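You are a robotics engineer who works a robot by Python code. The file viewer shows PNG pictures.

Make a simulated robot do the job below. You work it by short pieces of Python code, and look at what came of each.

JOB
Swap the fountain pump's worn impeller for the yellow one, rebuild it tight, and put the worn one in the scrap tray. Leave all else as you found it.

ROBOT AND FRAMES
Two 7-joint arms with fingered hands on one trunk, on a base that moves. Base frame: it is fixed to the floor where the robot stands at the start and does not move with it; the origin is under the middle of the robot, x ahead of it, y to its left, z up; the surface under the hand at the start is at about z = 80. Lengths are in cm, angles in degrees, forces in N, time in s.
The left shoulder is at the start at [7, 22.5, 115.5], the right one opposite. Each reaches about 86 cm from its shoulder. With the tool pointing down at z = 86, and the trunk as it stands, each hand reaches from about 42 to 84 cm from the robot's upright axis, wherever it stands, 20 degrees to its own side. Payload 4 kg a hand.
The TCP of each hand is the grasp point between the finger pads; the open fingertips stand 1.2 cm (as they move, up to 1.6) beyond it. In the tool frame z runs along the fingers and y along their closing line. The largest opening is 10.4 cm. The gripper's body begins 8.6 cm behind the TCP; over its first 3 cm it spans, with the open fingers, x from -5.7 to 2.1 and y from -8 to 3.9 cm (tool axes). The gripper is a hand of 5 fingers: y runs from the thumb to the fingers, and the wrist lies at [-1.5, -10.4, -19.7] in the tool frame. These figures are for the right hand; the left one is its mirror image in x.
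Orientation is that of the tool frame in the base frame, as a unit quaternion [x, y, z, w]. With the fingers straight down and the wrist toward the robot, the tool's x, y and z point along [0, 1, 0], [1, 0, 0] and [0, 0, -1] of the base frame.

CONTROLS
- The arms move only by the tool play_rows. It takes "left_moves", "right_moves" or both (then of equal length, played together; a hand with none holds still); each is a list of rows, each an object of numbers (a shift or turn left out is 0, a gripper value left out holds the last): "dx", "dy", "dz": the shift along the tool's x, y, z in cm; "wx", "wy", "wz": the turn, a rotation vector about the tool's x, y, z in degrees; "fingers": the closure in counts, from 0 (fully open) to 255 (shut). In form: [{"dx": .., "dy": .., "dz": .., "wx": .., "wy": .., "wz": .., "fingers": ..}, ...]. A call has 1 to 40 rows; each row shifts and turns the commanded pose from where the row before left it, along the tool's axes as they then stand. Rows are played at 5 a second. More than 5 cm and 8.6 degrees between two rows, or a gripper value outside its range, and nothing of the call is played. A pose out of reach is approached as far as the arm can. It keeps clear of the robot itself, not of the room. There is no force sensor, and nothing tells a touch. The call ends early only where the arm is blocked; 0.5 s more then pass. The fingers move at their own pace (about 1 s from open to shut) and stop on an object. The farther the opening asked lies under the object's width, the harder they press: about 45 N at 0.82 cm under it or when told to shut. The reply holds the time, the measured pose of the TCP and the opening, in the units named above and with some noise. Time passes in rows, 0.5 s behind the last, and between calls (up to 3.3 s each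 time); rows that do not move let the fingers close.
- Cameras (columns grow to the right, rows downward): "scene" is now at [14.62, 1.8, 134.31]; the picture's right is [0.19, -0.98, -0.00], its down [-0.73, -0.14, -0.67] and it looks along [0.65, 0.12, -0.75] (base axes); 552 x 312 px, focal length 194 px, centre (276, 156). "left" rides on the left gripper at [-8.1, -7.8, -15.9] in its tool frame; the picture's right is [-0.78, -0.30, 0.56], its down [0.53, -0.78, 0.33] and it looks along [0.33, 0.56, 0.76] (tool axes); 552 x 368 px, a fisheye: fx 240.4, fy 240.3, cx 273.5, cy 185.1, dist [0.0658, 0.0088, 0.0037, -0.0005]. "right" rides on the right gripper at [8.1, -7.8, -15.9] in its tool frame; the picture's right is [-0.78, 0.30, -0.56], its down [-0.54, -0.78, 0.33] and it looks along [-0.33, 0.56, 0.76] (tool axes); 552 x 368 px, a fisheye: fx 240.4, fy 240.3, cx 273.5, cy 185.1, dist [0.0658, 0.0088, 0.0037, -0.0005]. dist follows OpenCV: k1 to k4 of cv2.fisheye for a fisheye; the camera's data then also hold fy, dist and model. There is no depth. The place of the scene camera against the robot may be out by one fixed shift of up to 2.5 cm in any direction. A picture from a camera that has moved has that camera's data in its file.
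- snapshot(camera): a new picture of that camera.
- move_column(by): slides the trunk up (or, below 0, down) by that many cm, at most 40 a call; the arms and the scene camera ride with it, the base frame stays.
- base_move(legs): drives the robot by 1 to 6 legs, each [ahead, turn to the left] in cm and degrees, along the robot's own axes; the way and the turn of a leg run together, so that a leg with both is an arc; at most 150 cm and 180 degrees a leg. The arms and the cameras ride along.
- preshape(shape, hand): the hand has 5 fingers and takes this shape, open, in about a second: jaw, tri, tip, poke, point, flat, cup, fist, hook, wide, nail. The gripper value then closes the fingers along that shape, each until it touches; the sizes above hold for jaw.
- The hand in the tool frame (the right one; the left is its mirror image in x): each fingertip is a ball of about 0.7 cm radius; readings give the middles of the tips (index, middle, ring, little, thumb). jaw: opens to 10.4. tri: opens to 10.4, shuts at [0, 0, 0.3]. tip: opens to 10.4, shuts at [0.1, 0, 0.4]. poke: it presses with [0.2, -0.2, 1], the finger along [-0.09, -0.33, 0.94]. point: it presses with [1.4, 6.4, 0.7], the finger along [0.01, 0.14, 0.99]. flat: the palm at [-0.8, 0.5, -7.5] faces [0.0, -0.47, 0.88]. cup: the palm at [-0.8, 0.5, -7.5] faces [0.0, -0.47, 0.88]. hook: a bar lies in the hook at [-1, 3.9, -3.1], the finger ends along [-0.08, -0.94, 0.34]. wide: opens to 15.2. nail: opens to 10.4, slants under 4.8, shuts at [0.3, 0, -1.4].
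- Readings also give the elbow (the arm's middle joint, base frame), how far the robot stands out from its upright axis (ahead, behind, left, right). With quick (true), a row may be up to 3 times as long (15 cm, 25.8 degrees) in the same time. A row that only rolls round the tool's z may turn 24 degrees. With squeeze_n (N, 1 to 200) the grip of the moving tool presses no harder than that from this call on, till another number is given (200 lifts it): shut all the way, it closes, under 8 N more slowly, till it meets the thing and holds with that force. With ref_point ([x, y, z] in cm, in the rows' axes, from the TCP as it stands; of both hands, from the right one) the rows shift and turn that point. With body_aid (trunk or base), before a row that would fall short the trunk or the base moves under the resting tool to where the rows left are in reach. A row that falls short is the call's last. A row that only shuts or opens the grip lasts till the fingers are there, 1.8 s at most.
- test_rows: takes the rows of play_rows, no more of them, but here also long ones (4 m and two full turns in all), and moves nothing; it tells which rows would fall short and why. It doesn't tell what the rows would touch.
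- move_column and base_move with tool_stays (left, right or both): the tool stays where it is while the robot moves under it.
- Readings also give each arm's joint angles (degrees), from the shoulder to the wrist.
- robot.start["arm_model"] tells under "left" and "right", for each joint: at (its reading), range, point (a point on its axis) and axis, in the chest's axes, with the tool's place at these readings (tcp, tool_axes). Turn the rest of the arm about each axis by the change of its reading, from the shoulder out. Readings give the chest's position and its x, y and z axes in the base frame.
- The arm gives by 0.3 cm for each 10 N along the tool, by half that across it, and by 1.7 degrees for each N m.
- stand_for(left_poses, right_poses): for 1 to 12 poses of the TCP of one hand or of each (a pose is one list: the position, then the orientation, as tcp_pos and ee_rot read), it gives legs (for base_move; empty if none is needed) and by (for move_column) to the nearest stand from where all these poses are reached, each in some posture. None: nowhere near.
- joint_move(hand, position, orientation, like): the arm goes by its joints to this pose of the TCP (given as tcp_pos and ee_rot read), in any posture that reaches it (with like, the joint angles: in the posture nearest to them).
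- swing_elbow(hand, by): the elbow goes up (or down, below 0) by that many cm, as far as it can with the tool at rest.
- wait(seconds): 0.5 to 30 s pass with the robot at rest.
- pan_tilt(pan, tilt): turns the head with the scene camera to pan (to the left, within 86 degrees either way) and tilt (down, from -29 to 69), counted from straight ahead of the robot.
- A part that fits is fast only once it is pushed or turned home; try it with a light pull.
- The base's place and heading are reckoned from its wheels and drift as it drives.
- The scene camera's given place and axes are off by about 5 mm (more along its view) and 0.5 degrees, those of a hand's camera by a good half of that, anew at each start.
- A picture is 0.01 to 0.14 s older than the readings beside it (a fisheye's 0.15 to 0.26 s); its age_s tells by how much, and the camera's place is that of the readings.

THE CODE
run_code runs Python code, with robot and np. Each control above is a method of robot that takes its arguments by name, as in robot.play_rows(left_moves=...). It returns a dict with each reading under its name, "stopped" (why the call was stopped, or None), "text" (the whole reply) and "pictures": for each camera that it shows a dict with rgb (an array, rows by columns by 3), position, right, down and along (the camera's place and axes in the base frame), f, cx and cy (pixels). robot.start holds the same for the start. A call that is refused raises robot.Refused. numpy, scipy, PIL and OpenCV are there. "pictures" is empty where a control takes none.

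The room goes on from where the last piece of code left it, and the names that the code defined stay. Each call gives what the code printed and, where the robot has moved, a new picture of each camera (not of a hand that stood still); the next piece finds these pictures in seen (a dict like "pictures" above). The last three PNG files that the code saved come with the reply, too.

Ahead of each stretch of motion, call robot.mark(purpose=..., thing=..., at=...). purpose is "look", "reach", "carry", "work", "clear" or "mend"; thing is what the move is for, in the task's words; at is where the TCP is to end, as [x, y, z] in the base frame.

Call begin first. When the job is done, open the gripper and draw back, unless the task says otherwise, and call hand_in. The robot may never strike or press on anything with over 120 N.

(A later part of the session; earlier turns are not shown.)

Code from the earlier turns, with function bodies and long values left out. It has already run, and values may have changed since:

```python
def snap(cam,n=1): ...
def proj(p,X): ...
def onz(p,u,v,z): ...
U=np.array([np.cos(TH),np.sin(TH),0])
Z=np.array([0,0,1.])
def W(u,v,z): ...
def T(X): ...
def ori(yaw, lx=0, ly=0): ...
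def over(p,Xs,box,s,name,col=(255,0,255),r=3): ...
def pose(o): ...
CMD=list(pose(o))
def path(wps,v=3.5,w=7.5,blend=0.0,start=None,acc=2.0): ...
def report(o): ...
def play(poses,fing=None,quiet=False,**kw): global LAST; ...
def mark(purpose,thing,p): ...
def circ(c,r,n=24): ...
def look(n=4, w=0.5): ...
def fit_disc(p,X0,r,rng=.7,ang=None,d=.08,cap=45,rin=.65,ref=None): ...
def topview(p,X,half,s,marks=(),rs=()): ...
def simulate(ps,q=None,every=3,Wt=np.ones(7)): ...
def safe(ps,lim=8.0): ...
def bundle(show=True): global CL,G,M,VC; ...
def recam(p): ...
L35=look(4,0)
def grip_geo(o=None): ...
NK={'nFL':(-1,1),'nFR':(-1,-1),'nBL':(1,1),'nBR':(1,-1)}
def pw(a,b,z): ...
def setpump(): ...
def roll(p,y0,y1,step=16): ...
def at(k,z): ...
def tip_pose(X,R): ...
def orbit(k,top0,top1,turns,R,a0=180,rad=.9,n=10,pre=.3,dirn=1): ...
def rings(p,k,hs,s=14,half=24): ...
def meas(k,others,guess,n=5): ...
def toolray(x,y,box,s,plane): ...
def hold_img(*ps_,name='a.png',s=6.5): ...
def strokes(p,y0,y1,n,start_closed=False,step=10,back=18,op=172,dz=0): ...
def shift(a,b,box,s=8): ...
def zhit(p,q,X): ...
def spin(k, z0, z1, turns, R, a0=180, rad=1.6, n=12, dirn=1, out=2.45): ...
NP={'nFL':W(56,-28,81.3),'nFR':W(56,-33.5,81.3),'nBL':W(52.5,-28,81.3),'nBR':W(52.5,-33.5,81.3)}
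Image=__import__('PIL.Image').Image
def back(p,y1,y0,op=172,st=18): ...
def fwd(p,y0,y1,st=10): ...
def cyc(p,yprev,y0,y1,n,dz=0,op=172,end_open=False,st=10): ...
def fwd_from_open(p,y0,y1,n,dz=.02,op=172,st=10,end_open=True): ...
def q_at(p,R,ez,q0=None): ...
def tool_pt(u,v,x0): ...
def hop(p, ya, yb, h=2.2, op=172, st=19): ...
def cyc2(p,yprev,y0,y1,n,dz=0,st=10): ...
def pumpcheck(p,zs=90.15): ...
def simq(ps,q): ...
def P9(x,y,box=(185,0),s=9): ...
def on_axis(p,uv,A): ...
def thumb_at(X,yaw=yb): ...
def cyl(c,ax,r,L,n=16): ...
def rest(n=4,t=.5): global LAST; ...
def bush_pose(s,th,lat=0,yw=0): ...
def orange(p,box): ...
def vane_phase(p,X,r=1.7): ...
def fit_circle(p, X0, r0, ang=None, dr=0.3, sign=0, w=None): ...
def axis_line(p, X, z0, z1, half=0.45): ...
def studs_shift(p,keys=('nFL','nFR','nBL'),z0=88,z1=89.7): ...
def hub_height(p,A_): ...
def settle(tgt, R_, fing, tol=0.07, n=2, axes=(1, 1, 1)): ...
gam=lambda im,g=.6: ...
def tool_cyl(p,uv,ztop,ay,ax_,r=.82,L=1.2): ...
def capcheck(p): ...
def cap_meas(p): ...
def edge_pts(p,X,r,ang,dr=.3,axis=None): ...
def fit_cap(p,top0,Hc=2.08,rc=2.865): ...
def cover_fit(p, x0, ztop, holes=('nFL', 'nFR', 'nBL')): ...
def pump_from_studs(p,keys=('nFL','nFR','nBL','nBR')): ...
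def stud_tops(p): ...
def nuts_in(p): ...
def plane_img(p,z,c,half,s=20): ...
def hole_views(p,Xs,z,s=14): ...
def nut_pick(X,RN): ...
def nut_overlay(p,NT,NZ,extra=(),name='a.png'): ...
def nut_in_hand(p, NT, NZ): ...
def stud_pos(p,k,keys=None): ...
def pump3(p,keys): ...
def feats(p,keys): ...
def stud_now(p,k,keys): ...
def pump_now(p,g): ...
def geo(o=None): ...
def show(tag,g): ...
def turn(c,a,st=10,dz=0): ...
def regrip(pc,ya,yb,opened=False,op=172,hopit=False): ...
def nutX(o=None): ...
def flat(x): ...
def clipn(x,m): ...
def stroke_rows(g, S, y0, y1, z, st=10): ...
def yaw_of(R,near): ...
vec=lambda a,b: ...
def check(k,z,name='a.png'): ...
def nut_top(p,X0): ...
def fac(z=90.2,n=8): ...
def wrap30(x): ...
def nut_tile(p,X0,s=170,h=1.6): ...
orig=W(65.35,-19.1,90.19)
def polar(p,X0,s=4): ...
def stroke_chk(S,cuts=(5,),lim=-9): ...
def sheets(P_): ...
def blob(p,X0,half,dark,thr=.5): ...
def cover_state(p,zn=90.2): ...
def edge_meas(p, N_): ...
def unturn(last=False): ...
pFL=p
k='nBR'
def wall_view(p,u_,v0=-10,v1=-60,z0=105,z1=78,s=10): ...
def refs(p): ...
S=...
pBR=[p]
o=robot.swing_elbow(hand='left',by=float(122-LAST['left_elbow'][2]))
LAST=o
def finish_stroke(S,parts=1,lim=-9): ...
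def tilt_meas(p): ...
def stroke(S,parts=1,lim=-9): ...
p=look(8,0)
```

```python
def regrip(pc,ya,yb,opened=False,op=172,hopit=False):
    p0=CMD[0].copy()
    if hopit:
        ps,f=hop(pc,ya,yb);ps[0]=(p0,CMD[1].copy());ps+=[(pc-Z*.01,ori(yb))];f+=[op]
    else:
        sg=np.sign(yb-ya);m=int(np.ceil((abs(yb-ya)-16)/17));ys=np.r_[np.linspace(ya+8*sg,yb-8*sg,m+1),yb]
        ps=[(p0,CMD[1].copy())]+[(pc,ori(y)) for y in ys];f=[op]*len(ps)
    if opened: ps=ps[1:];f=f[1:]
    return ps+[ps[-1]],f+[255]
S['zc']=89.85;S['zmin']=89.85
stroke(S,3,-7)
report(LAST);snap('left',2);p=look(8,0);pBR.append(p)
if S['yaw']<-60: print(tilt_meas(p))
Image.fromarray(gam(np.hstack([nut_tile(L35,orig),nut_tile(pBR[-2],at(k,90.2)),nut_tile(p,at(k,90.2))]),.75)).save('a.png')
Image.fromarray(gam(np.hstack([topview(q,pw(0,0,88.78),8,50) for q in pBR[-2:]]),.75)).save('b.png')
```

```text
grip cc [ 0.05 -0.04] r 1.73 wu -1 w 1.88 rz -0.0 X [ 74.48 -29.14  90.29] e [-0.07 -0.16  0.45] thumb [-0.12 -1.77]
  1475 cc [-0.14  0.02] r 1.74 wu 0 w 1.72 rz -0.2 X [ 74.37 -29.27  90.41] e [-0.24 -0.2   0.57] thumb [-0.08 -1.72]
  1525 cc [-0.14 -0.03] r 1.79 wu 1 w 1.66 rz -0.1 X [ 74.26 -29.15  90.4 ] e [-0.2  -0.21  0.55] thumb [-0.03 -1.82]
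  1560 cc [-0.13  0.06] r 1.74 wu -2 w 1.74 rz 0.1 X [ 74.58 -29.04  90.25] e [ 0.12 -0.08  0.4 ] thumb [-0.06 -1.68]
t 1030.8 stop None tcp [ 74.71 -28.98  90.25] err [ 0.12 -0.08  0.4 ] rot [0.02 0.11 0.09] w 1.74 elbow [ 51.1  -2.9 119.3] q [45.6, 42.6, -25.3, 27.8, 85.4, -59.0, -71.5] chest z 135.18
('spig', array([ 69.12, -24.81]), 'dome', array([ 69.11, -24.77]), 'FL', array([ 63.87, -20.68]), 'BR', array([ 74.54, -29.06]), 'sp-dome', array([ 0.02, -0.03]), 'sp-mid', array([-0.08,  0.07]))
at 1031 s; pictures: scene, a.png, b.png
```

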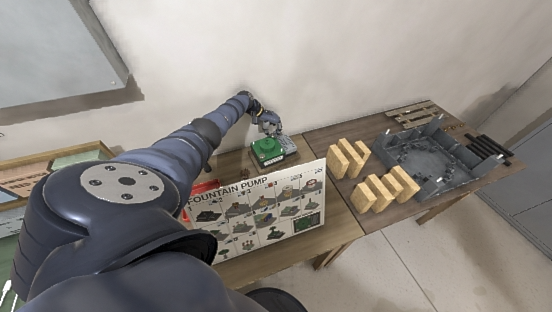

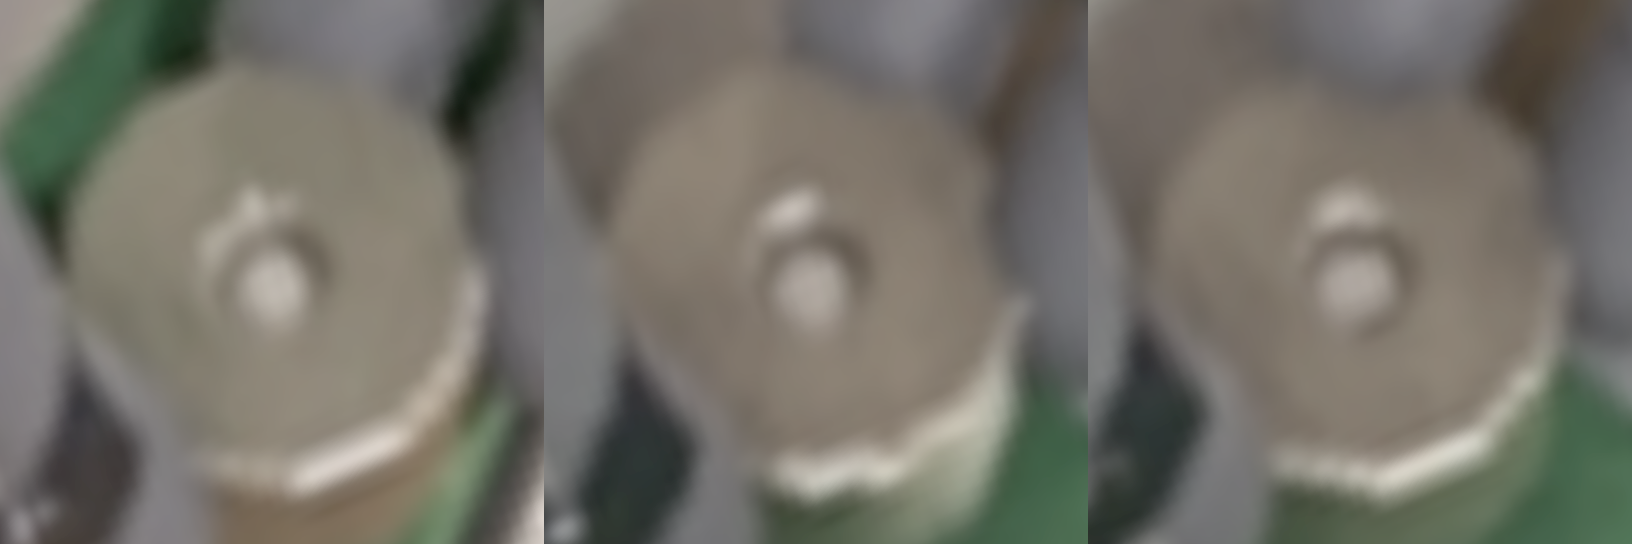

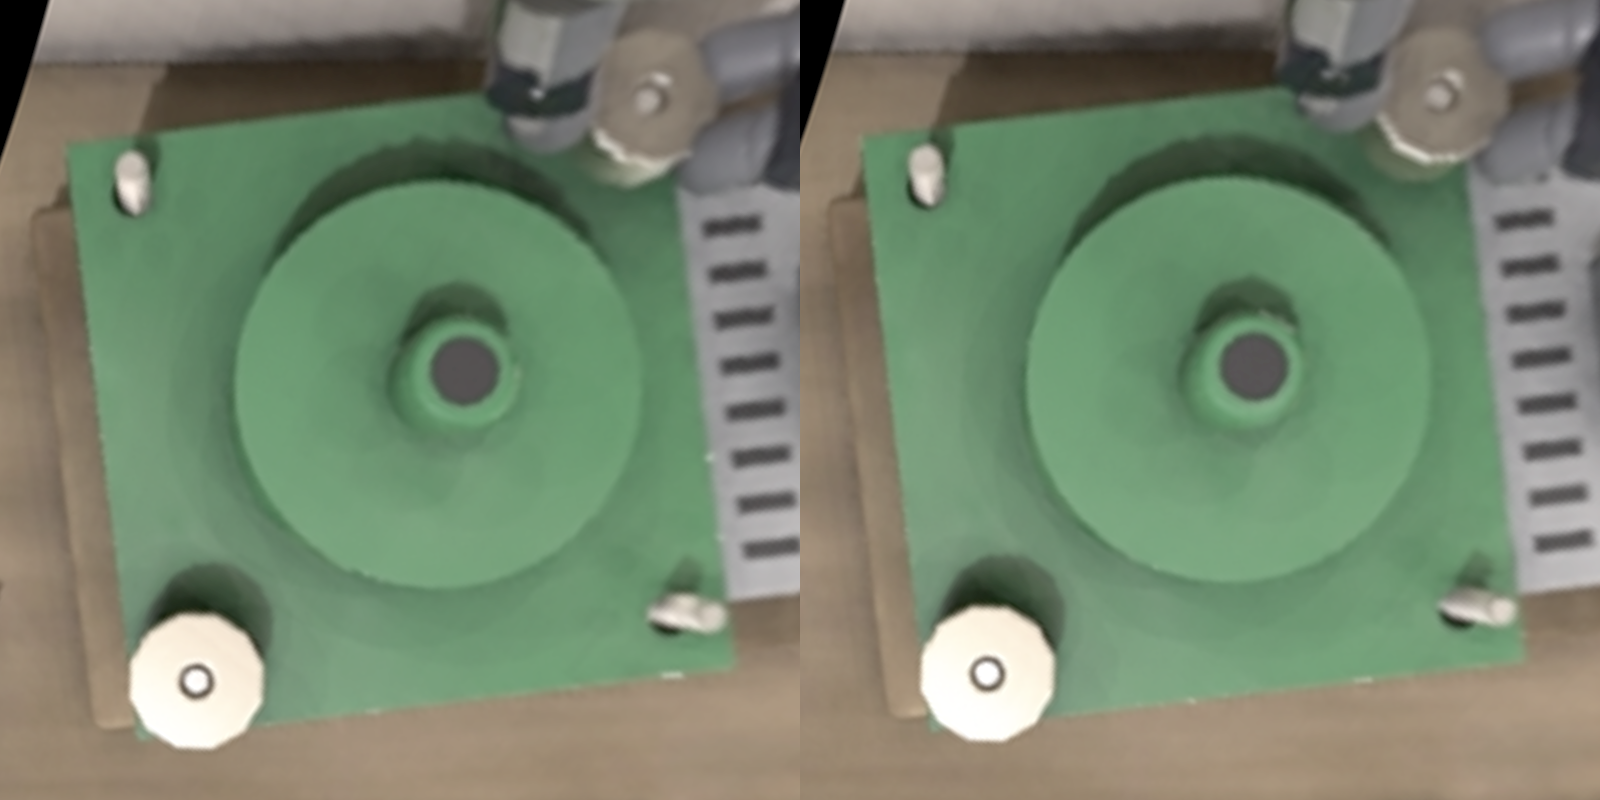

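```python
o=robot.swing_elbow(hand='left',by=float(121.3-LAST['left_elbow'][2]));LAST=o;report(o)
S['e1']=vec(-.15,-.15)
for i in range(2):
    ok=stroke(S,3,-7)
    snap('left',2);p=look(8,0);pBR.append(p)
    if not ok: break
    print(tilt_meas(p))
report(LAST)
Image.fromarray(gam(np.hstack([nut_tile(q,at(k,90.15)) for q in pBR[-3:]]),.75)).save('a.png')
Image.fromarray(gam(np.hstack([topview(q,pw(0,0,88.78),8,50) for q in pBR[-2:]]),.75)).save('b.png')
```

```text
t 1031.8 stop None tcp [ 74.71 -29.    90.25] err [ 0.13 -0.1   0.4 ] rot [ 0.11 -0.02  0.09] w 1.75 elbow [ 52.4  -2.2 120.8] q [49.7, 46.6, -49.2, 27.9, 106.4, -53.6, -72.0] chest z 135.21
 grip cc [ 0.16 -0.05] r 1.71 wu 2 w 1.59 rz -0.1 X [ 74.54 -29.11  90.36] e [ 0.04 -0.26  0.52] thumb [ 0.02 -1.75]
  1605 cc [ 0.08 -0.06] r 1.64 wu -4 w 1.60 rz -0.0 X [ 74.42 -29.28  90.41] e [-0.13 -0.41  0.57] thumb [-0.18 -1.68]
  1655 cc [ 0.02 -0.  ] r 1.71 wu 0 w 1.56 rz -0.1 X [ 74.49 -29.18  90.44] e [-0.11 -0.25  0.59] thumb [ 0.06 -1.71]
  1690 cc [-0.14 -0.02] r 1.72 wu 4 w 1.51 rz 0.3 X [ 74.51 -29.13  90.45] e [ 0.06 -0.21  0.6 ] thumb [ 0.25 -1.69]
('spig', array([ 68.93, -24.94]), 'dome', array([ 68.92, -24.9 ]), 'FL', array([ 63.62, -20.8 ]), 'BR', array([ 74.41, -29.19]), 'sp-dome', array([ 0.01, -0.04]), 'sp-mid', array([-0.09,  0.06]))
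 grip cc [ 0.2  -0.01] r 1.77 wu -1 w 1.98 rz -0.0 X [ 74.32 -29.03  90.49] e [-0.12 -0.22  0.65] thumb [ 0.01 -1.77]
  1735 cc [0.11 0.06] r 1.71 wu -11 w 1.95 rz -0.0 X [ 74.49 -29.18  90.34] e [-0.08 -0.34  0.5 ] thumb [-0.54 -1.52]
RESISTS
t 1048.2 stop None tcp [ 74.41 -29.28  90.34] err [-0.08 -0.34  0.5 ] rot [ 0.04 -0.25 -0.01] w 1.95 elbow [ 50.4   0.5 116.8] q [36.3, 44.9, -38.7, 61.6, 20.5, -63.5, 70.5] chest z 135.3
at 1048 s; pictures: scene, left, a.png, b.png
```

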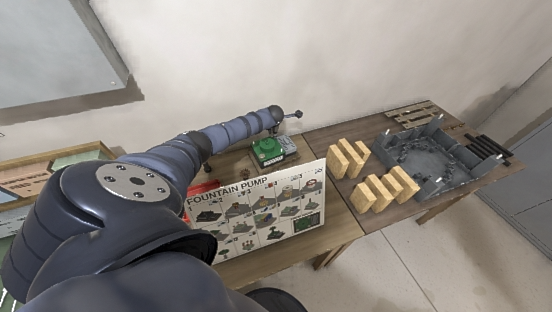

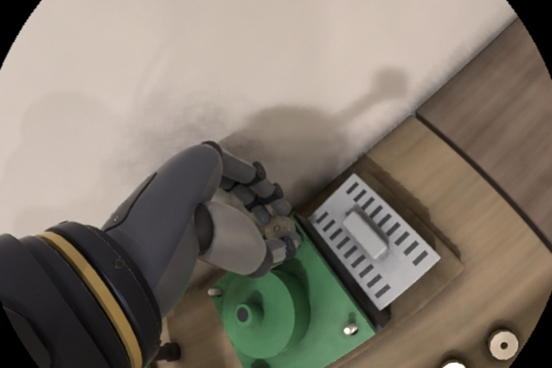

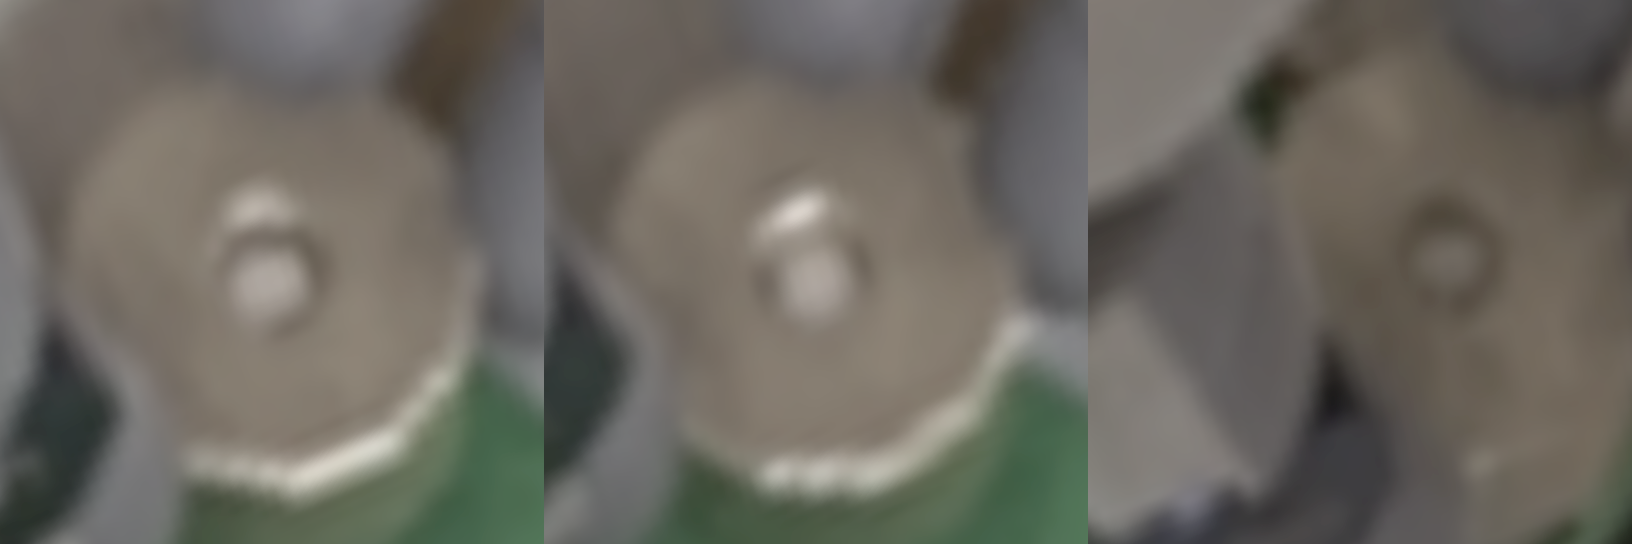

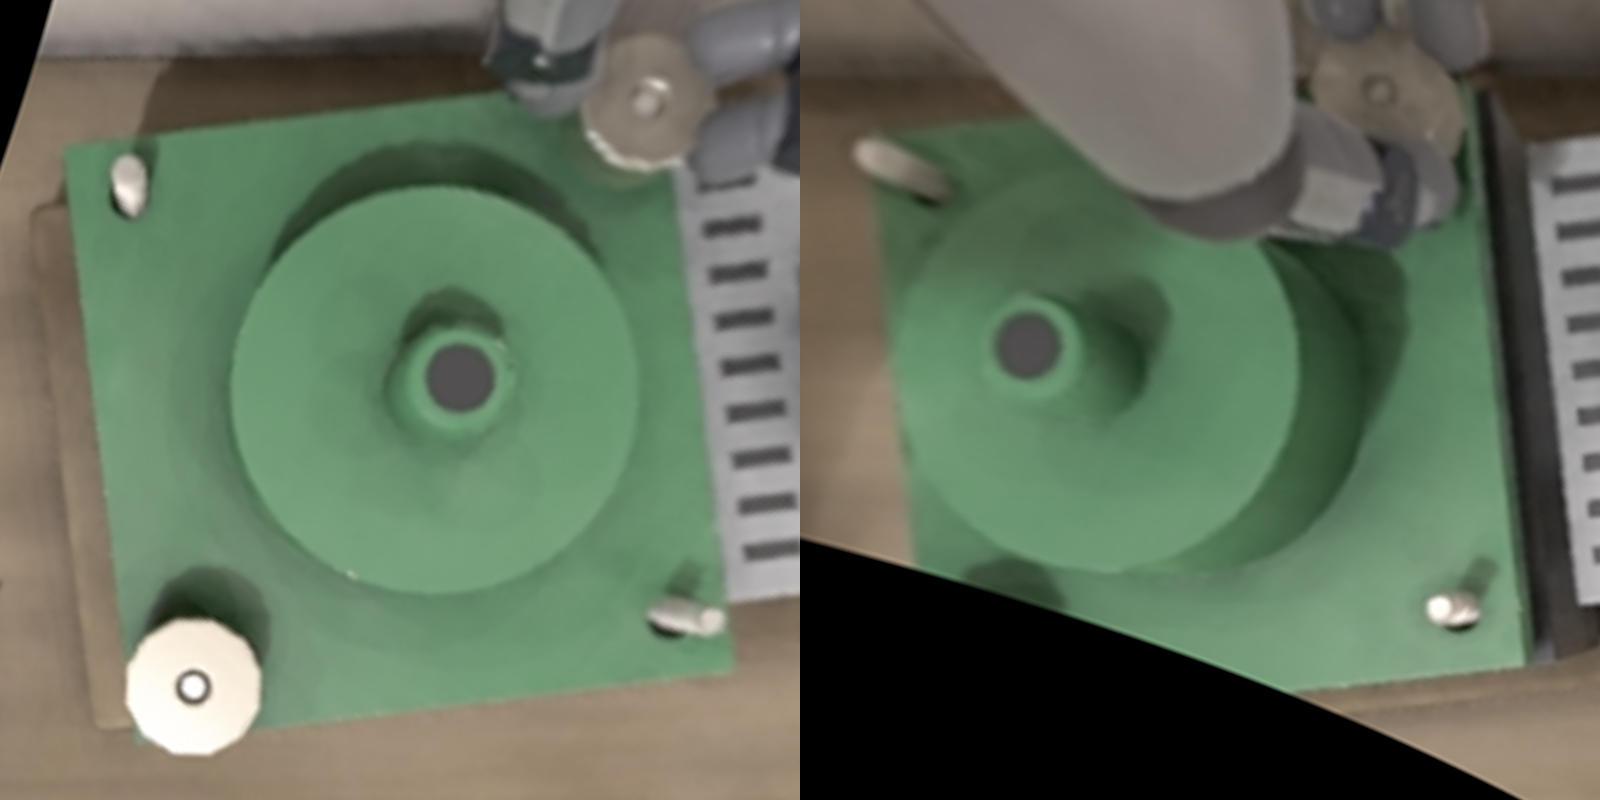

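```python
print(LAST['left_fingertips']);pre=p
ps=S['left'][:2];play(ps,255,quiet=True);g=nutX();y=yaw_of(CMD[1],38);S['sum']+=S['yaw']-y;S['yaw']=y;S['left']=S['left'][2:];show('  %4.0f'%S['sum'],g);print(LAST['left_fingertips'])
snap('left',2);p=look(8,0);pBR.append(p);print(tilt_meas(pre));print(tilt_meas(p))
Image.fromarray(gam(np.hstack([topview(q,at(k,90.12),2.4,130) for q in pBR[-2:]]),.5)).save('a.png')
```

```text
[[-0.93, 1.42, 0.23], [1.05, 1.49, 0.28], [2.49, -0.36, -6.5], [3.72, -0.49, -6.97], [-0.54, -1.52, 0.18]]
  1755 cc [-0.11  0.04] r 1.73 wu -2 w 1.95 rz 0.2 X [ 74.43 -29.24  90.25] e [-0.03 -0.2   0.41] thumb [-0.05 -1.69]
[[-0.86, 1.6, 0.35], [1.0, 1.37, 0.27], [2.49, -0.36, -6.5], [3.72, -0.49, -6.97], [-0.05, -1.69, 0.19]]
('spig', array([ 69.07, -24.82]), 'dome', array([ 69.05, -24.91]), 'FL', array([ 62.95, -21.32]), 'BR', array([ 73.81, -29.59]), 'sp-dome', array([0.02, 0.08]), 'sp-mid', array([0.69, 0.63]))
('spig', array([ 69.05, -24.99]), 'dome', array([ 69.04, -25.06]), 'FL', array([ 64.15, -20.14]), 'BR', array([ 73.89, -29.38]), 'sp-dome', array([0.01, 0.07]), 'sp-mid', array([ 0.03, -0.23]))
at 1049 s; pictures: scene, left, a.png
```

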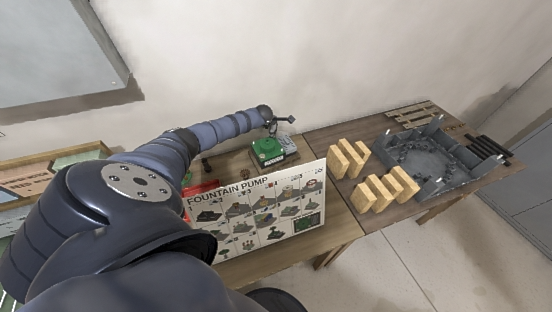

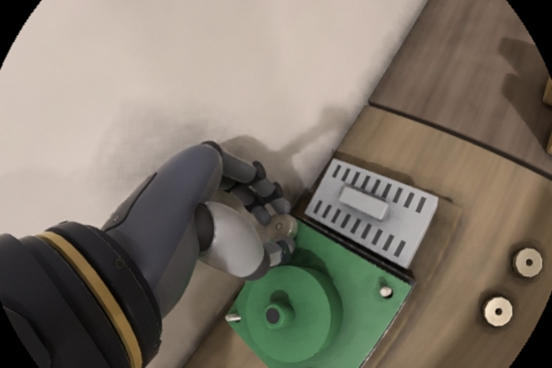

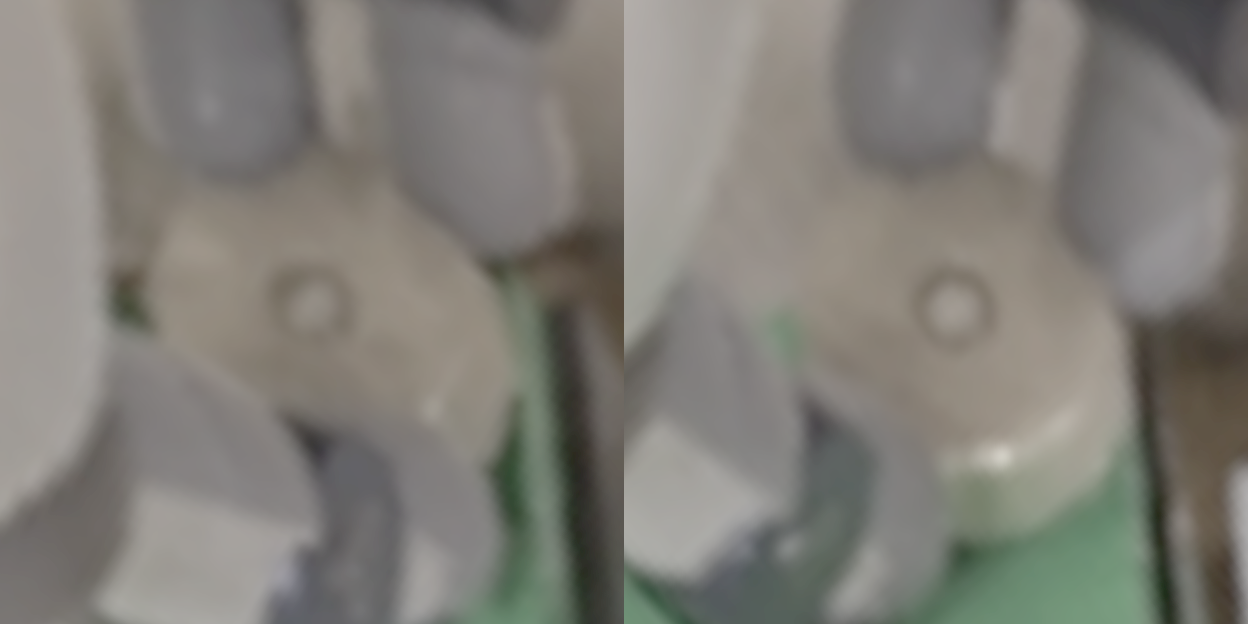

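```python
seq=[]
for n_ in (3,1,1,2):
    ps=S['left'][:n_];S['left']=S['left'][n_:];play(ps,255,quiet=True);g=nutX();y=yaw_of(CMD[1],38);S['sum']+=S['yaw']-y;S['yaw']=y;show('  %4.0f yaw %.0f'%(S['sum'],y),g);print('      ',g['F'].tolist())
    snap('left',2);p=look(8,0);p['N']=flat(g['N'])+Z*90.12;seq.append(p)
    if g['w']<1.3 or g['wu']<-16: break
print(len(S['left']));sheets(seq)
```

```text
1785 yaw -57 cc [-0.09  0.01] r 1.71 wu 4 w 1.91 rz 0.0 X [ 74.4  -29.2   90.22] e [ 0.02 -0.25  0.37] thumb [ 0.26 -1.66]
       [[-0.85, 1.54, 0.47], [0.91, 1.4, 0.32], [0.26, -1.66, 0.17]]
  1795 yaw -67 cc [-0.12  0.06] r 1.69 wu 0 w 1.85 rz 0.3 X [ 74.41 -29.03  90.3 ] e [ 0.05 -0.04  0.45] thumb [ 0.02 -1.62]
       [[-0.92, 1.55, 0.27], [0.91, 1.4, 0.32], [0.02, -1.62, 0.32]]
  1805 yaw -77 cc [-0.15  0.12] r 1.73 wu -5 w 1.93 rz 0.2 X [ 74.49 -29.06  90.29] e [ 0.17 -0.03  0.44] thumb [-0.24 -1.61]
       [[-0.87, 1.7, 0.37], [0.97, 1.44, 0.3], [-0.24, -1.61, 0.2]]
  1820 yaw -92 cc [-0.32  0.14] r 1.66 wu 3 w 1.88 rz 0.2 X [ 74.64 -29.2   90.31] e [ 0.52 -0.21  0.46] thumb [ 0.18 -1.44]
       [[-0.87, 1.7, 0.37], [0.94, 1.22, 0.3], [0.18, -1.44, 0.17]]
0
at 1052 s; pictures: scene, left, a.png, b.png
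```

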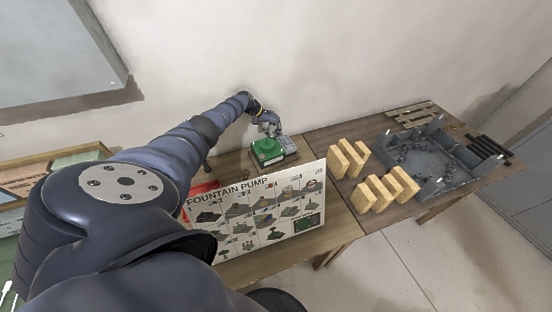

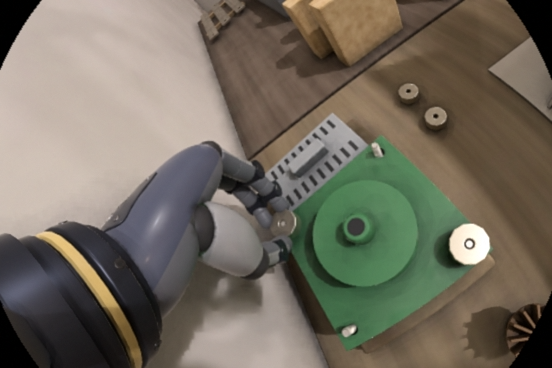

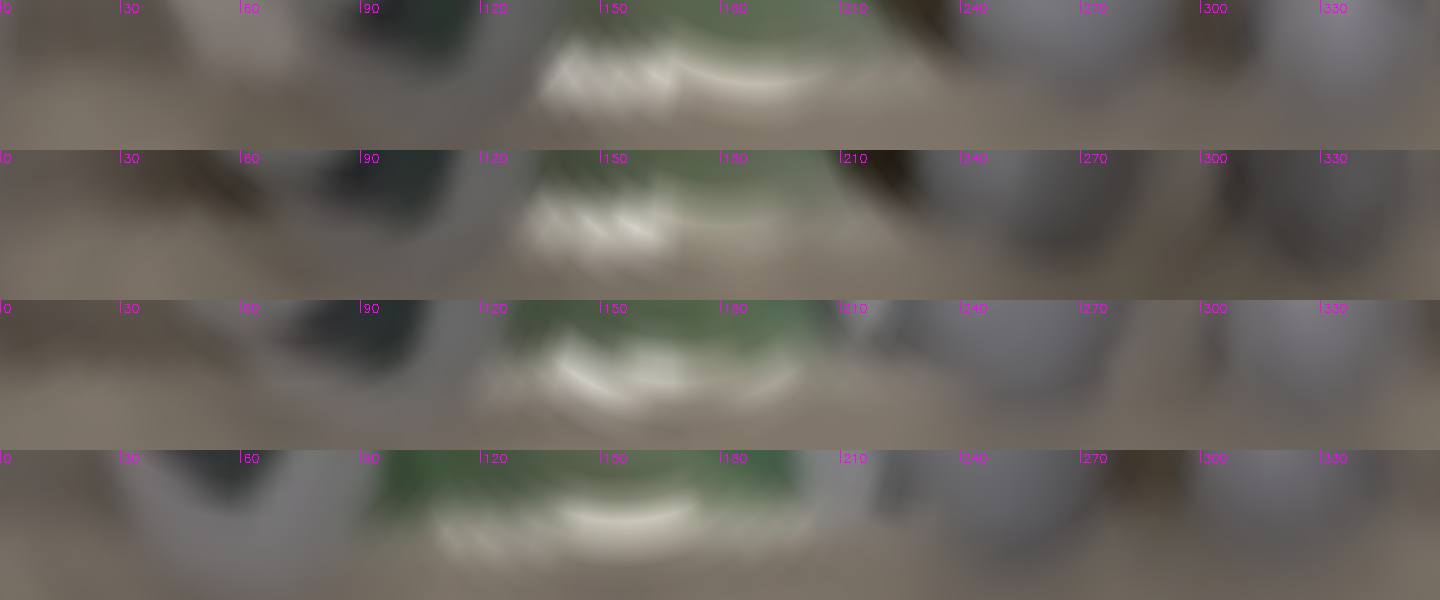

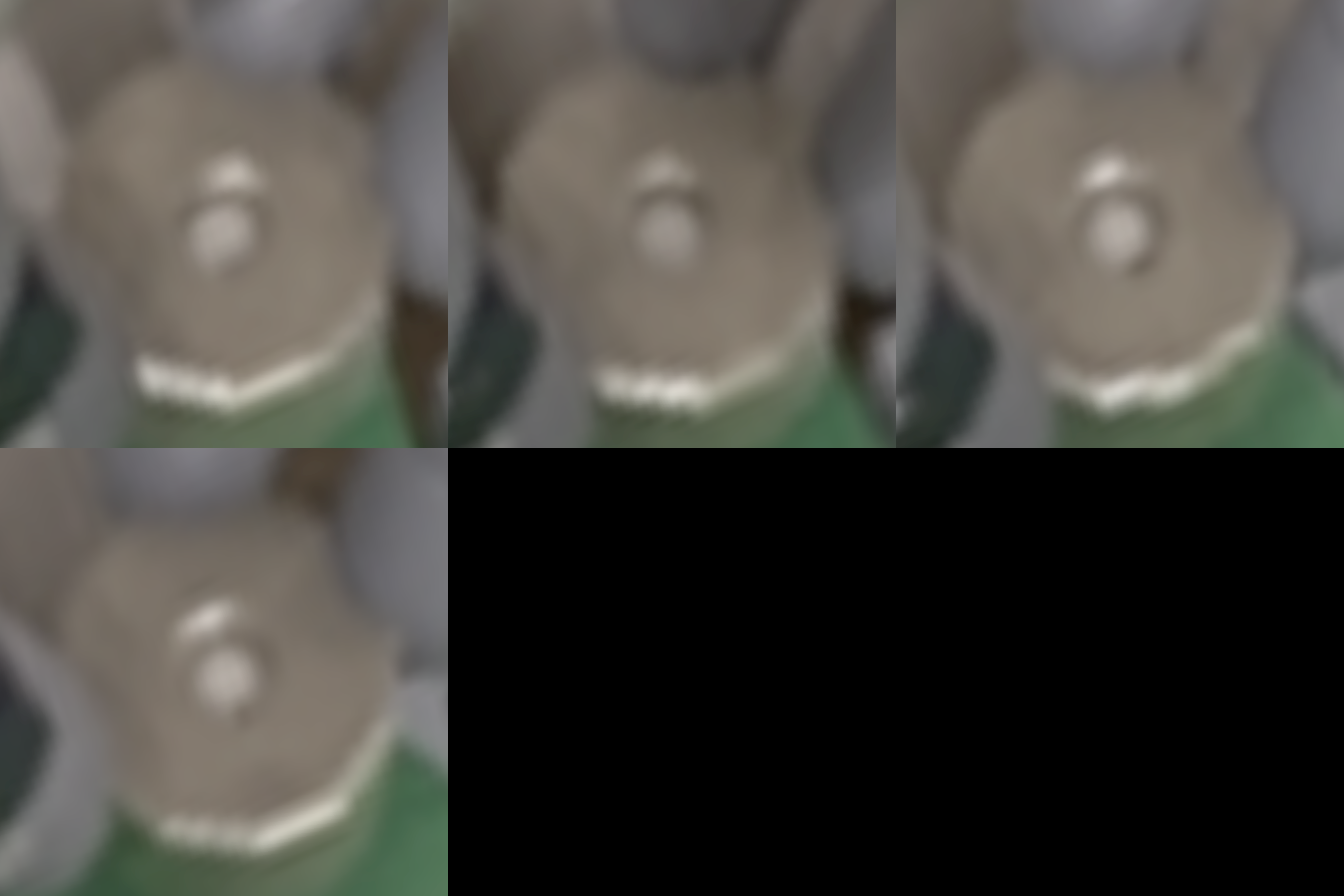

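```python
print(tilt_meas(seq[-1]));report(LAST)
k='nFR';X=NP[k];RN=ori(-70);c0=CMD[0].copy()
mid=W(62,-33,95.5)
ps1=path([(c0+Z*4.2,ori(-92)),(W(69,-32.5,96),ori(-85)),(mid,ori(-75))],v=3,blend=.8);q1,mc=simulate(ps1,every=3)
for ez in (123,125,127):
    q,e_=q_at(mid,ori(-75),ez,q1)
    ps2=path([(flat(X)+Z*91,RN),(flat(X)+Z*81.3,RN)],v=3,blend=.9,start=(mid,ori(-75)));print(ez,q.round(0),e_)
    q2,mc=simulate(ps2,q,every=20)
    ps3=path([(flat(X)+Z*91,RN),(at(k,94.5)+vec(-2,-1),ori(-20)),(at(k,93.2),ori(-5)),(at(k,90.3),ori(-5)),(at(k,90.3),ori(-95))],v=3,blend=.9,start=ps2[-1]);print(simulate(ps3,q2,every=7)[1])
```

```text
('spig', array([ 69.01, -24.93]), 'dome', array([ 68.99, -24.9 ]), 'FL', array([ 63.79, -20.81]), 'BR', array([ 74.45, -29.19]), 'sp-dome', array([ 0.01, -0.03]), 'sp-mid', array([-0.11,  0.07]))
t 1052.3 stop None tcp [ 74.96 -29.07  90.31] err [ 0.52 -0.21  0.46] rot [-0.4  -0.41  0.21] w 1.88 elbow [ 51.6  -2.5 120. ] q [46.5, 44.5, -34.1, 28.2, 93.7, -56.3, -72.0] chest z 135.34
[ 74.4 -28.9  91.1] e 0.01 clr 14.7 elbow [ 52.  -1. 120.] [ 44.  47. -34.  34.  93. -56. -68.]
[ 70.6 -31.4  95.4] e 0.0 clr 15.7 elbow [ 53.   3. 120.] [ 39.  54. -38.  59.  86. -51. -41.]
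[ 63.3 -32.9  95.6] e 0.01 clr 15.8 elbow [ 53.   7. 121.] [ 32.  59. -42.  82.  66. -45.  -2.]
[ 62.  -33.   95.5] e 0.01 clr 15.7 elbow [ 53.   7. 120.] [ 31.  59. -42.  85.  61. -45.   5.]
123 [ 39.  62. -55.  85.  64. -40.   9.] 2.646056703839197e-12
[ 60.9 -33.2  94.6] e 0.0 clr 17.5 elbow [ 54.   7. 123.] [ 38.  62. -55.  86.  60. -40.  13.]
[ 55.9 -33.9  81.3] e 0.0 clr 9.8 elbow [ 50.   4. 115.] [ 29.  48. -58.  74.  38. -30.  29.]
[ 55.9 -33.9  82.8] e 0.0 clr 10.4 elbow [ 50.   4. 116.] [ 30.  50. -57.  77.  39. -32.  30.]
[ 60.4 -32.3  93.2] e 0.01 clr 12.5 elbow [ 52.   6. 118.] [ 30.  55. -47.  93.  26. -61.  64.]
[ 64.9 -30.3  90.3] e 0.01 clr 11.7 elbow [ 51.   4. 117.] [ 30.  50. -45.  83.  20. -69.  78.]
[ 64.9 -30.3  90.3] e 0.0 clr 16.8 elbow [ 53.   7. 122.] [ 35.  61. -56.  78.  62. -33.  11.]
[ 64.9 -30.3  90.3] e 0.02 clr 16.1 elbow [ 53.   5. 121.] [ 37.  58. -52.  66.  98. -41. -46.]
10.355279756906395
125 [ 47.  64. -67.  85.  66. -36.  12.] 3.539146457566711e-12
[ 60.9 -33.2  94.6] e 0.0 clr 18.7 elbow [ 55.   6. 125.] [ 46.  64. -67.  86.  62. -36.  17.]
[ 55.9 -33.9  81.3] e 0.0 clr 10.8 elbow [ 51.   3. 117.] [ 35.  50. -68.  74.  38. -27.  36.]
[ 55.9 -33.9  82.8] e 0.0 clr 11.3 elbow [ 52.   3. 118.] [ 36.  52. -68.  77.  38. -29.  37.]
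[ 60.4 -32.3  93.2] e 0.01 clr 12.5 elbow [ 53.   5. 121.] [ 37.  58. -58.  93.  28. -59.  69.]
[ 64.9 -30.3  90.3] e 0.01 clr 13.6 elbow [ 52.   4. 119.] [ 36.  53. -56.  83.  23. -67.  84.]
[ 64.9 -30.3  90.3] e 0.0 clr 18.5 elbow [ 54.   7. 124.] [ 43.  63. -68.  78.  64. -29.  15.]
[ 64.9 -30.3  90.3] e 0.0 clr 17.5 elbow [ 54.   5. 122.] [ 42.  60. -62.  65. 104. -38. -48.]
11.276486889480864
127 [ 56.  66. -80.  85.  68. -32.  15.] 3.934968325366649e-14
[ 60.9 -33.2  94.6] e 0.01 clr 19.0 elbow [ 55.   6. 127.] [ 55.  65. -80.  86.  63. -32.  21.]
[ 55.9 -33.9  81.3] e 0.0 clr 11.5 elbow [ 52.   2. 119.] [ 42.  51. -79.  74.  36. -24.  45.]
[ 55.9 -33.9  82.8] e 0.0 clr 11.8 elbow [ 53.   2. 120.] [ 43.  53. -79.  77.  36. -26.  45.]
[ 60.4 -32.3  93.2] e 0.01 clr 12.5 elbow [ 54.   5. 123.] [ 46.  60. -70.  93.  30. -57.  74.]
[ 64.9 -30.3  90.3] e 0.01 clr 14.0 elbow [ 53.   3. 121.] [ 44.  56. -68.  83.  27. -64.  89.]
[ 64.9 -30.3  90.3] e 0.01 clr 19.5 elbow [ 55.   6. 125.] [ 52.  64. -82.  78.  66. -25.  19.]
[ 64.9 -30.3  90.3] e 0.0 clr 18.8 elbow [ 55.   5. 124.] [ 48.  61. -73.  65. 110. -34. -49.]
11.849067763493913
at 1052 s; pictures: none, as the robot has not moved
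```

```python
mark('reach','front-right nut',flat(X)+Z*81.4)
ps=[(c0+U*.3,CMD[1].copy()),(c0+U*.3,CMD[1].copy())]+path([(c0+U*.3+Z*4.4,ori(-92)),(W(69,-32.5,96),ori(-85)),(mid,ori(-75))],v=3,blend=.8,start=(c0+U*.3,CMD[1].copy()))
play(safe(ps,7.5),172)
o=robot.swing_elbow(hand='left',by=float(124.5-LAST['left_elbow'][2]));LAST=o;report(o)
tg=flat(X)+vec(.2,.15)
ps=path([(tg+Z*91,RN),(tg+Z*82.9,RN)],v=3,blend=.9)
play(safe(ps,7.5),172)
p=rest(5);t,R=p['tcp'];Xn,sc=fit_disc(p,flat(X)+Z*81.45,1.25,rng=.6);print('nut',T(Xn),sc,'NP',T(X),'tcp',T(t),'d',T(Xn-t))
Image.fromarray(gam(over(p,circ(Xn,1.25,24),(225,165,335,275),8,None,r=2),.75)).save('a.png')
```

```text
t 1054.9 stop None tcp [ 61.8  -33.34  95.84] err [-0.2  -0.34  0.34] rot [-0.11 -0.   -0.26] w 3.46 elbow [ 52.6   7.1 121.1] q [33.3, 59.3, -44.3, 84.5, 62.4, -44.5, 4.7] chest z 135.3
t 1055.9 stop None tcp [ 61.83 -33.33  95.87] err [-0.17 -0.33  0.37] rot [-0.12  0.11 -0.37] w 3.46 elbow [ 54.4   6.5 124.3] q [43.6, 63.1, -60.6, 84.3, 66.2, -38.4, 8.9] chest z 135.45
t 1057.7 stop None tcp [ 56.02 -33.82  83.29] err [-0.12 -0.05  0.39] rot [-0.01  0.11 -0.04] w 3.46 elbow [ 50.9   3.8 117.8] q [33.6, 51.3, -63.3, 77.6, 39.8, -30.0, 32.6] chest z 135.35
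nut [ 56.02 -33.84  81.45] 7.426056734839105 NP [ 55.94 -33.92  81.45] tcp [ 56.02 -33.83  83.31] d [-0.   -0.   -1.86]
at 1058 s; pictures: scene, left, a.png
```

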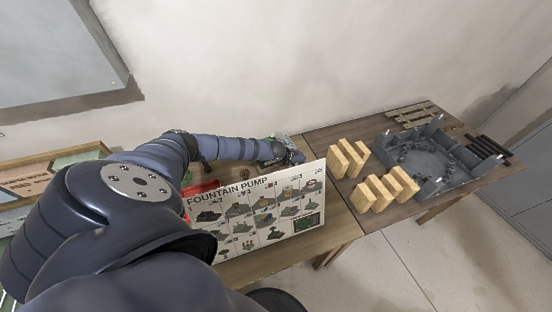

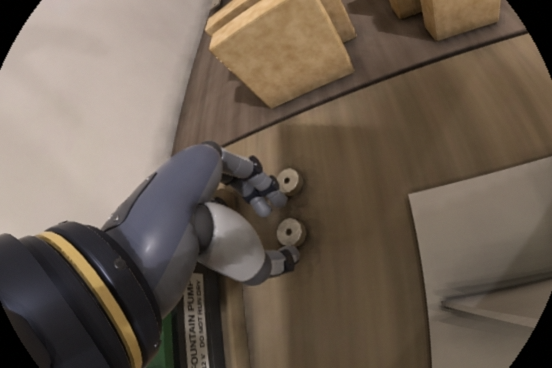

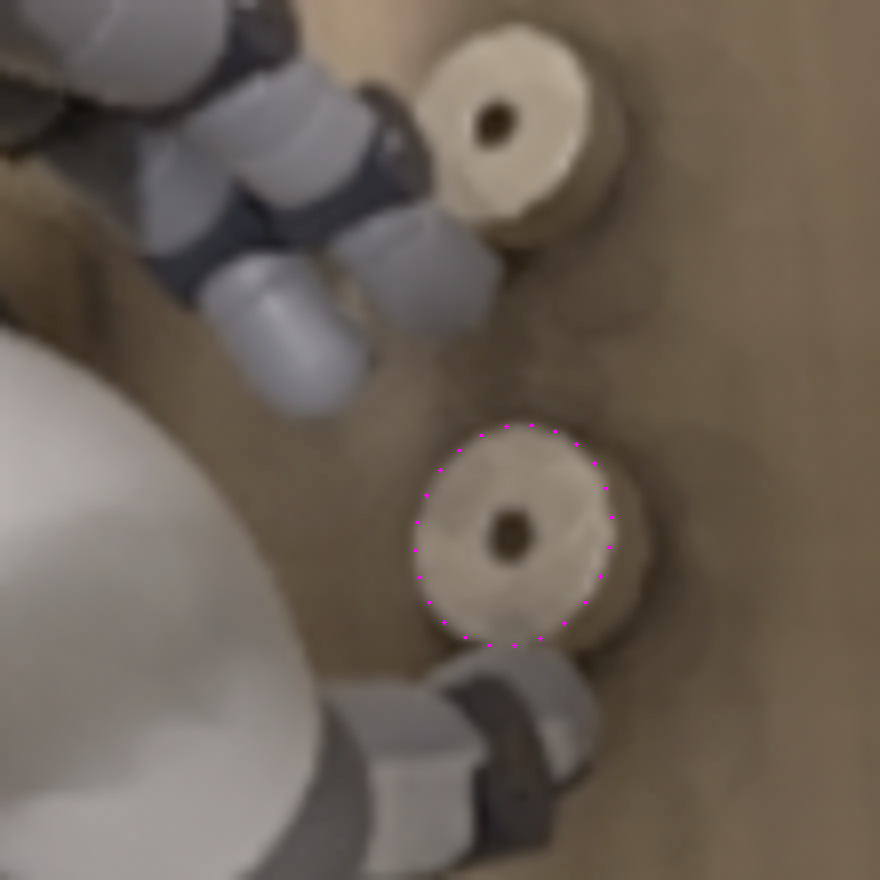

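```python
def nut_pick(X,RN):
    t=pose(LAST)[0];c=CMD[0]+(X-t)*[.8,.8,0];c[2]=81.38-np.clip(t[2]-CMD[0][2],.1,.3)
    ps=path([(c,RN)],v=.9);play(safe(ps,7.5),172,quiet=True);z=pose(LAST)[0][2];print('z',z)
    if z>81.52 or z<81.24: c=c+Z*(81.38-z);play([(c,RN)],172,quiet=True)
    play([(c,RN)],255,squeeze_n=8);grip_geo()
    p=rest(5);t,R=p['tcp'];Xn,sc=fit_disc(p,np.r_[t[:2],81.47],1.25,rng=.4)
    Xb,sc2=fit_disc(p,Xn,.33,rng=.15,d=.08,rin=.2,cap=200);NT=R.T@(Xb-t);print('nut',T(Xn),sc,'bore',T(Xb),sc2,'in tool',NT)
    return p,NT,R.T@Z
p,NT,NZ=nut_pick(Xn,RN);nut_overlay(p,NT,NZ)
```

```text
z 81.54
t 1061.0 stop None tcp [ 56.01 -33.96  81.52] err [-0.13 -0.19  0.6 ] rot [-0.01  0.11 -0.15] w 1.72 elbow [ 50.5   3.3 116.7] q [32.9, 49.1, -63.7, 73.8, 39.6, -27.7, 31.6] chest z 135.34
  tips [[-0.83, 1.53, 0.36], [0.82, 1.58, 0.38], [0.01, -1.74, 0.28]] centre [0.04 0.01] R 1.75 windup 0.0
nut [ 56.13 -34.08  81.47] 6.030706389861163 bore [ 56.13 -34.09  81.47] 8.083359314904746 in tool [0.07 0.16 0.04]
at 1062 s; pictures: scene, left, a.png
```

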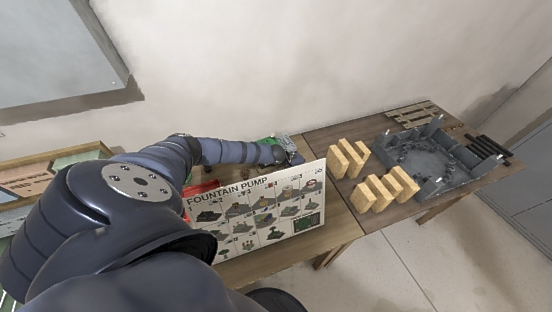

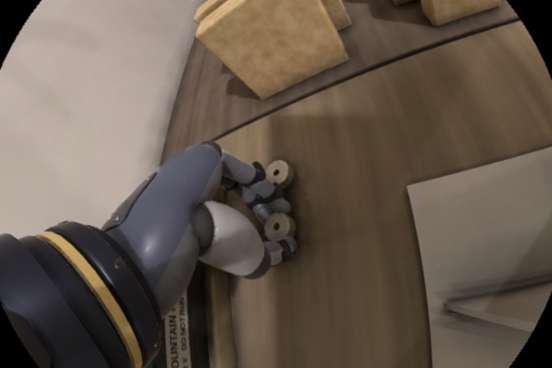

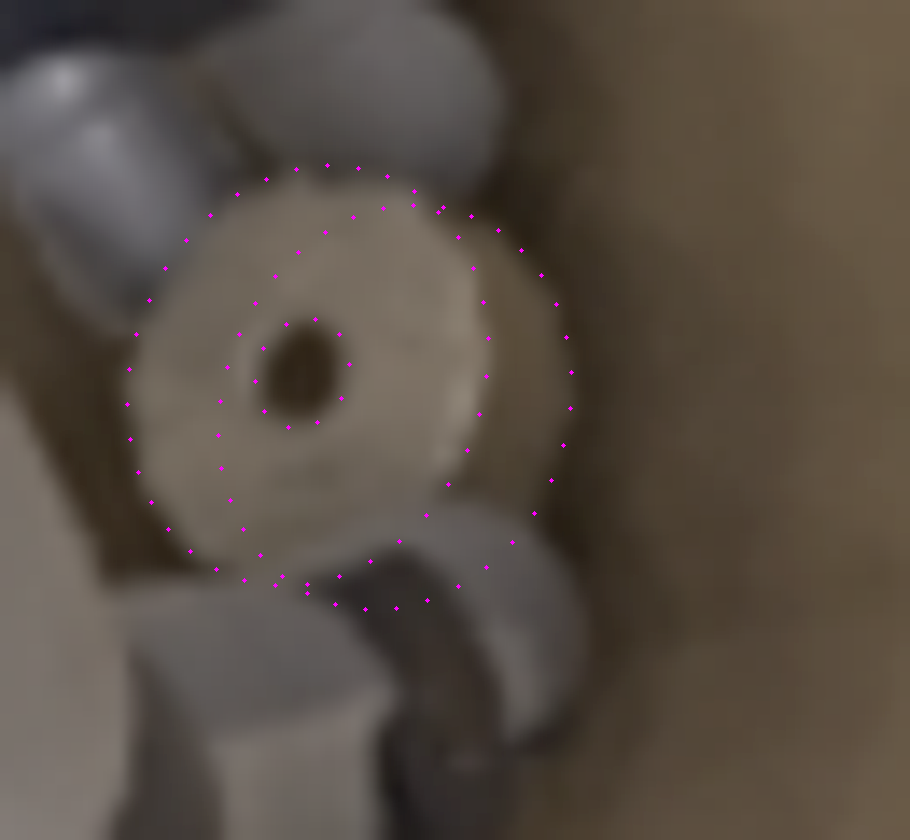

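```python
t,R=p['tcp'];Xb=onz(p,*proj(p,t+R@NT)[0],t[2]+.09);NT=R.T@(Xb-t);print(NT)
CMD[0]=CMD[0]+Z*.3   # my own book of the commanded pose had drifted over the elbow swings
PP=np.array([69.06,-24.97,7.0]);setpump()
RN=ori(-5);tg=at(k,93.1)-RN@NT+vec(.1,.15);c0=CMD[0].copy();R0=CMD[1].copy()
mark('carry','front-right nut onto its stud',at(k,90.5))
ps=path([(c0+Z*9.5,R0),(flat(tg)+Z*94.3+vec(-2.5,-1),ori(-22)),(tg,RN)],v=2.6,blend=.9,acc=3)
play(safe(ps,7.5),255,squeeze_n=8);grip_geo()
p=rest(6);pH=p;Xb,Xl=nut_in_hand(p,NT,NZ);print('top',T(Xb),'low',T(Xl),'tcp',T(p['tcp'][0]),T(p['position']))
print(k,T(M[k]),axis_line(p,M[k],89.0,89.9,.6))
Image.fromarray(gam(over(p,[at(kk,z) for kk in NK for z in (88.78,90.1)]+circ(Xb,1.25,24),(215,160,375,300),8,None,r=2),.75)).save('a.png')
Image.fromarray(gam(np.hstack([topview(p,at(k,z),1.6,120,[at(k,z)],[.3]) for z in (90.1,88.78)]),.75)).save('b.png')
```

```text
[ 0.    0.09 -0.09]
t 1064.9 stop None tcp [ 64.65 -30.66  93.43] err [-0.23 -0.49  0.42] rot [ 0.28  0.2  -0.15] w 1.79 elbow [ 51.2   2.3 117.7] q [35.8, 49.5, -48.0, 84.7, 21.4, -80.1, 87.4] chest z 135.3
  tips [[-0.87, 1.42, 0.3], [0.82, 1.58, 0.38], [0.01, -1.74, 0.28]] centre [ 0.12 -0.01] R 1.74 windup 1.0
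top [ 64.72 -30.61  93.53] low [ 64.74 -30.61  92.53] tcp [ 64.64 -30.66  93.44] [ 55.86 -38.01 109.74]
nFR [ 64.87 -30.33  90.19] (np.float64(-0.17592592592592587), array([-0.65,  0.76]), np.float64(0.5400000000000005))
at 1065 s; pictures: scene, left, a.png, b.png
```

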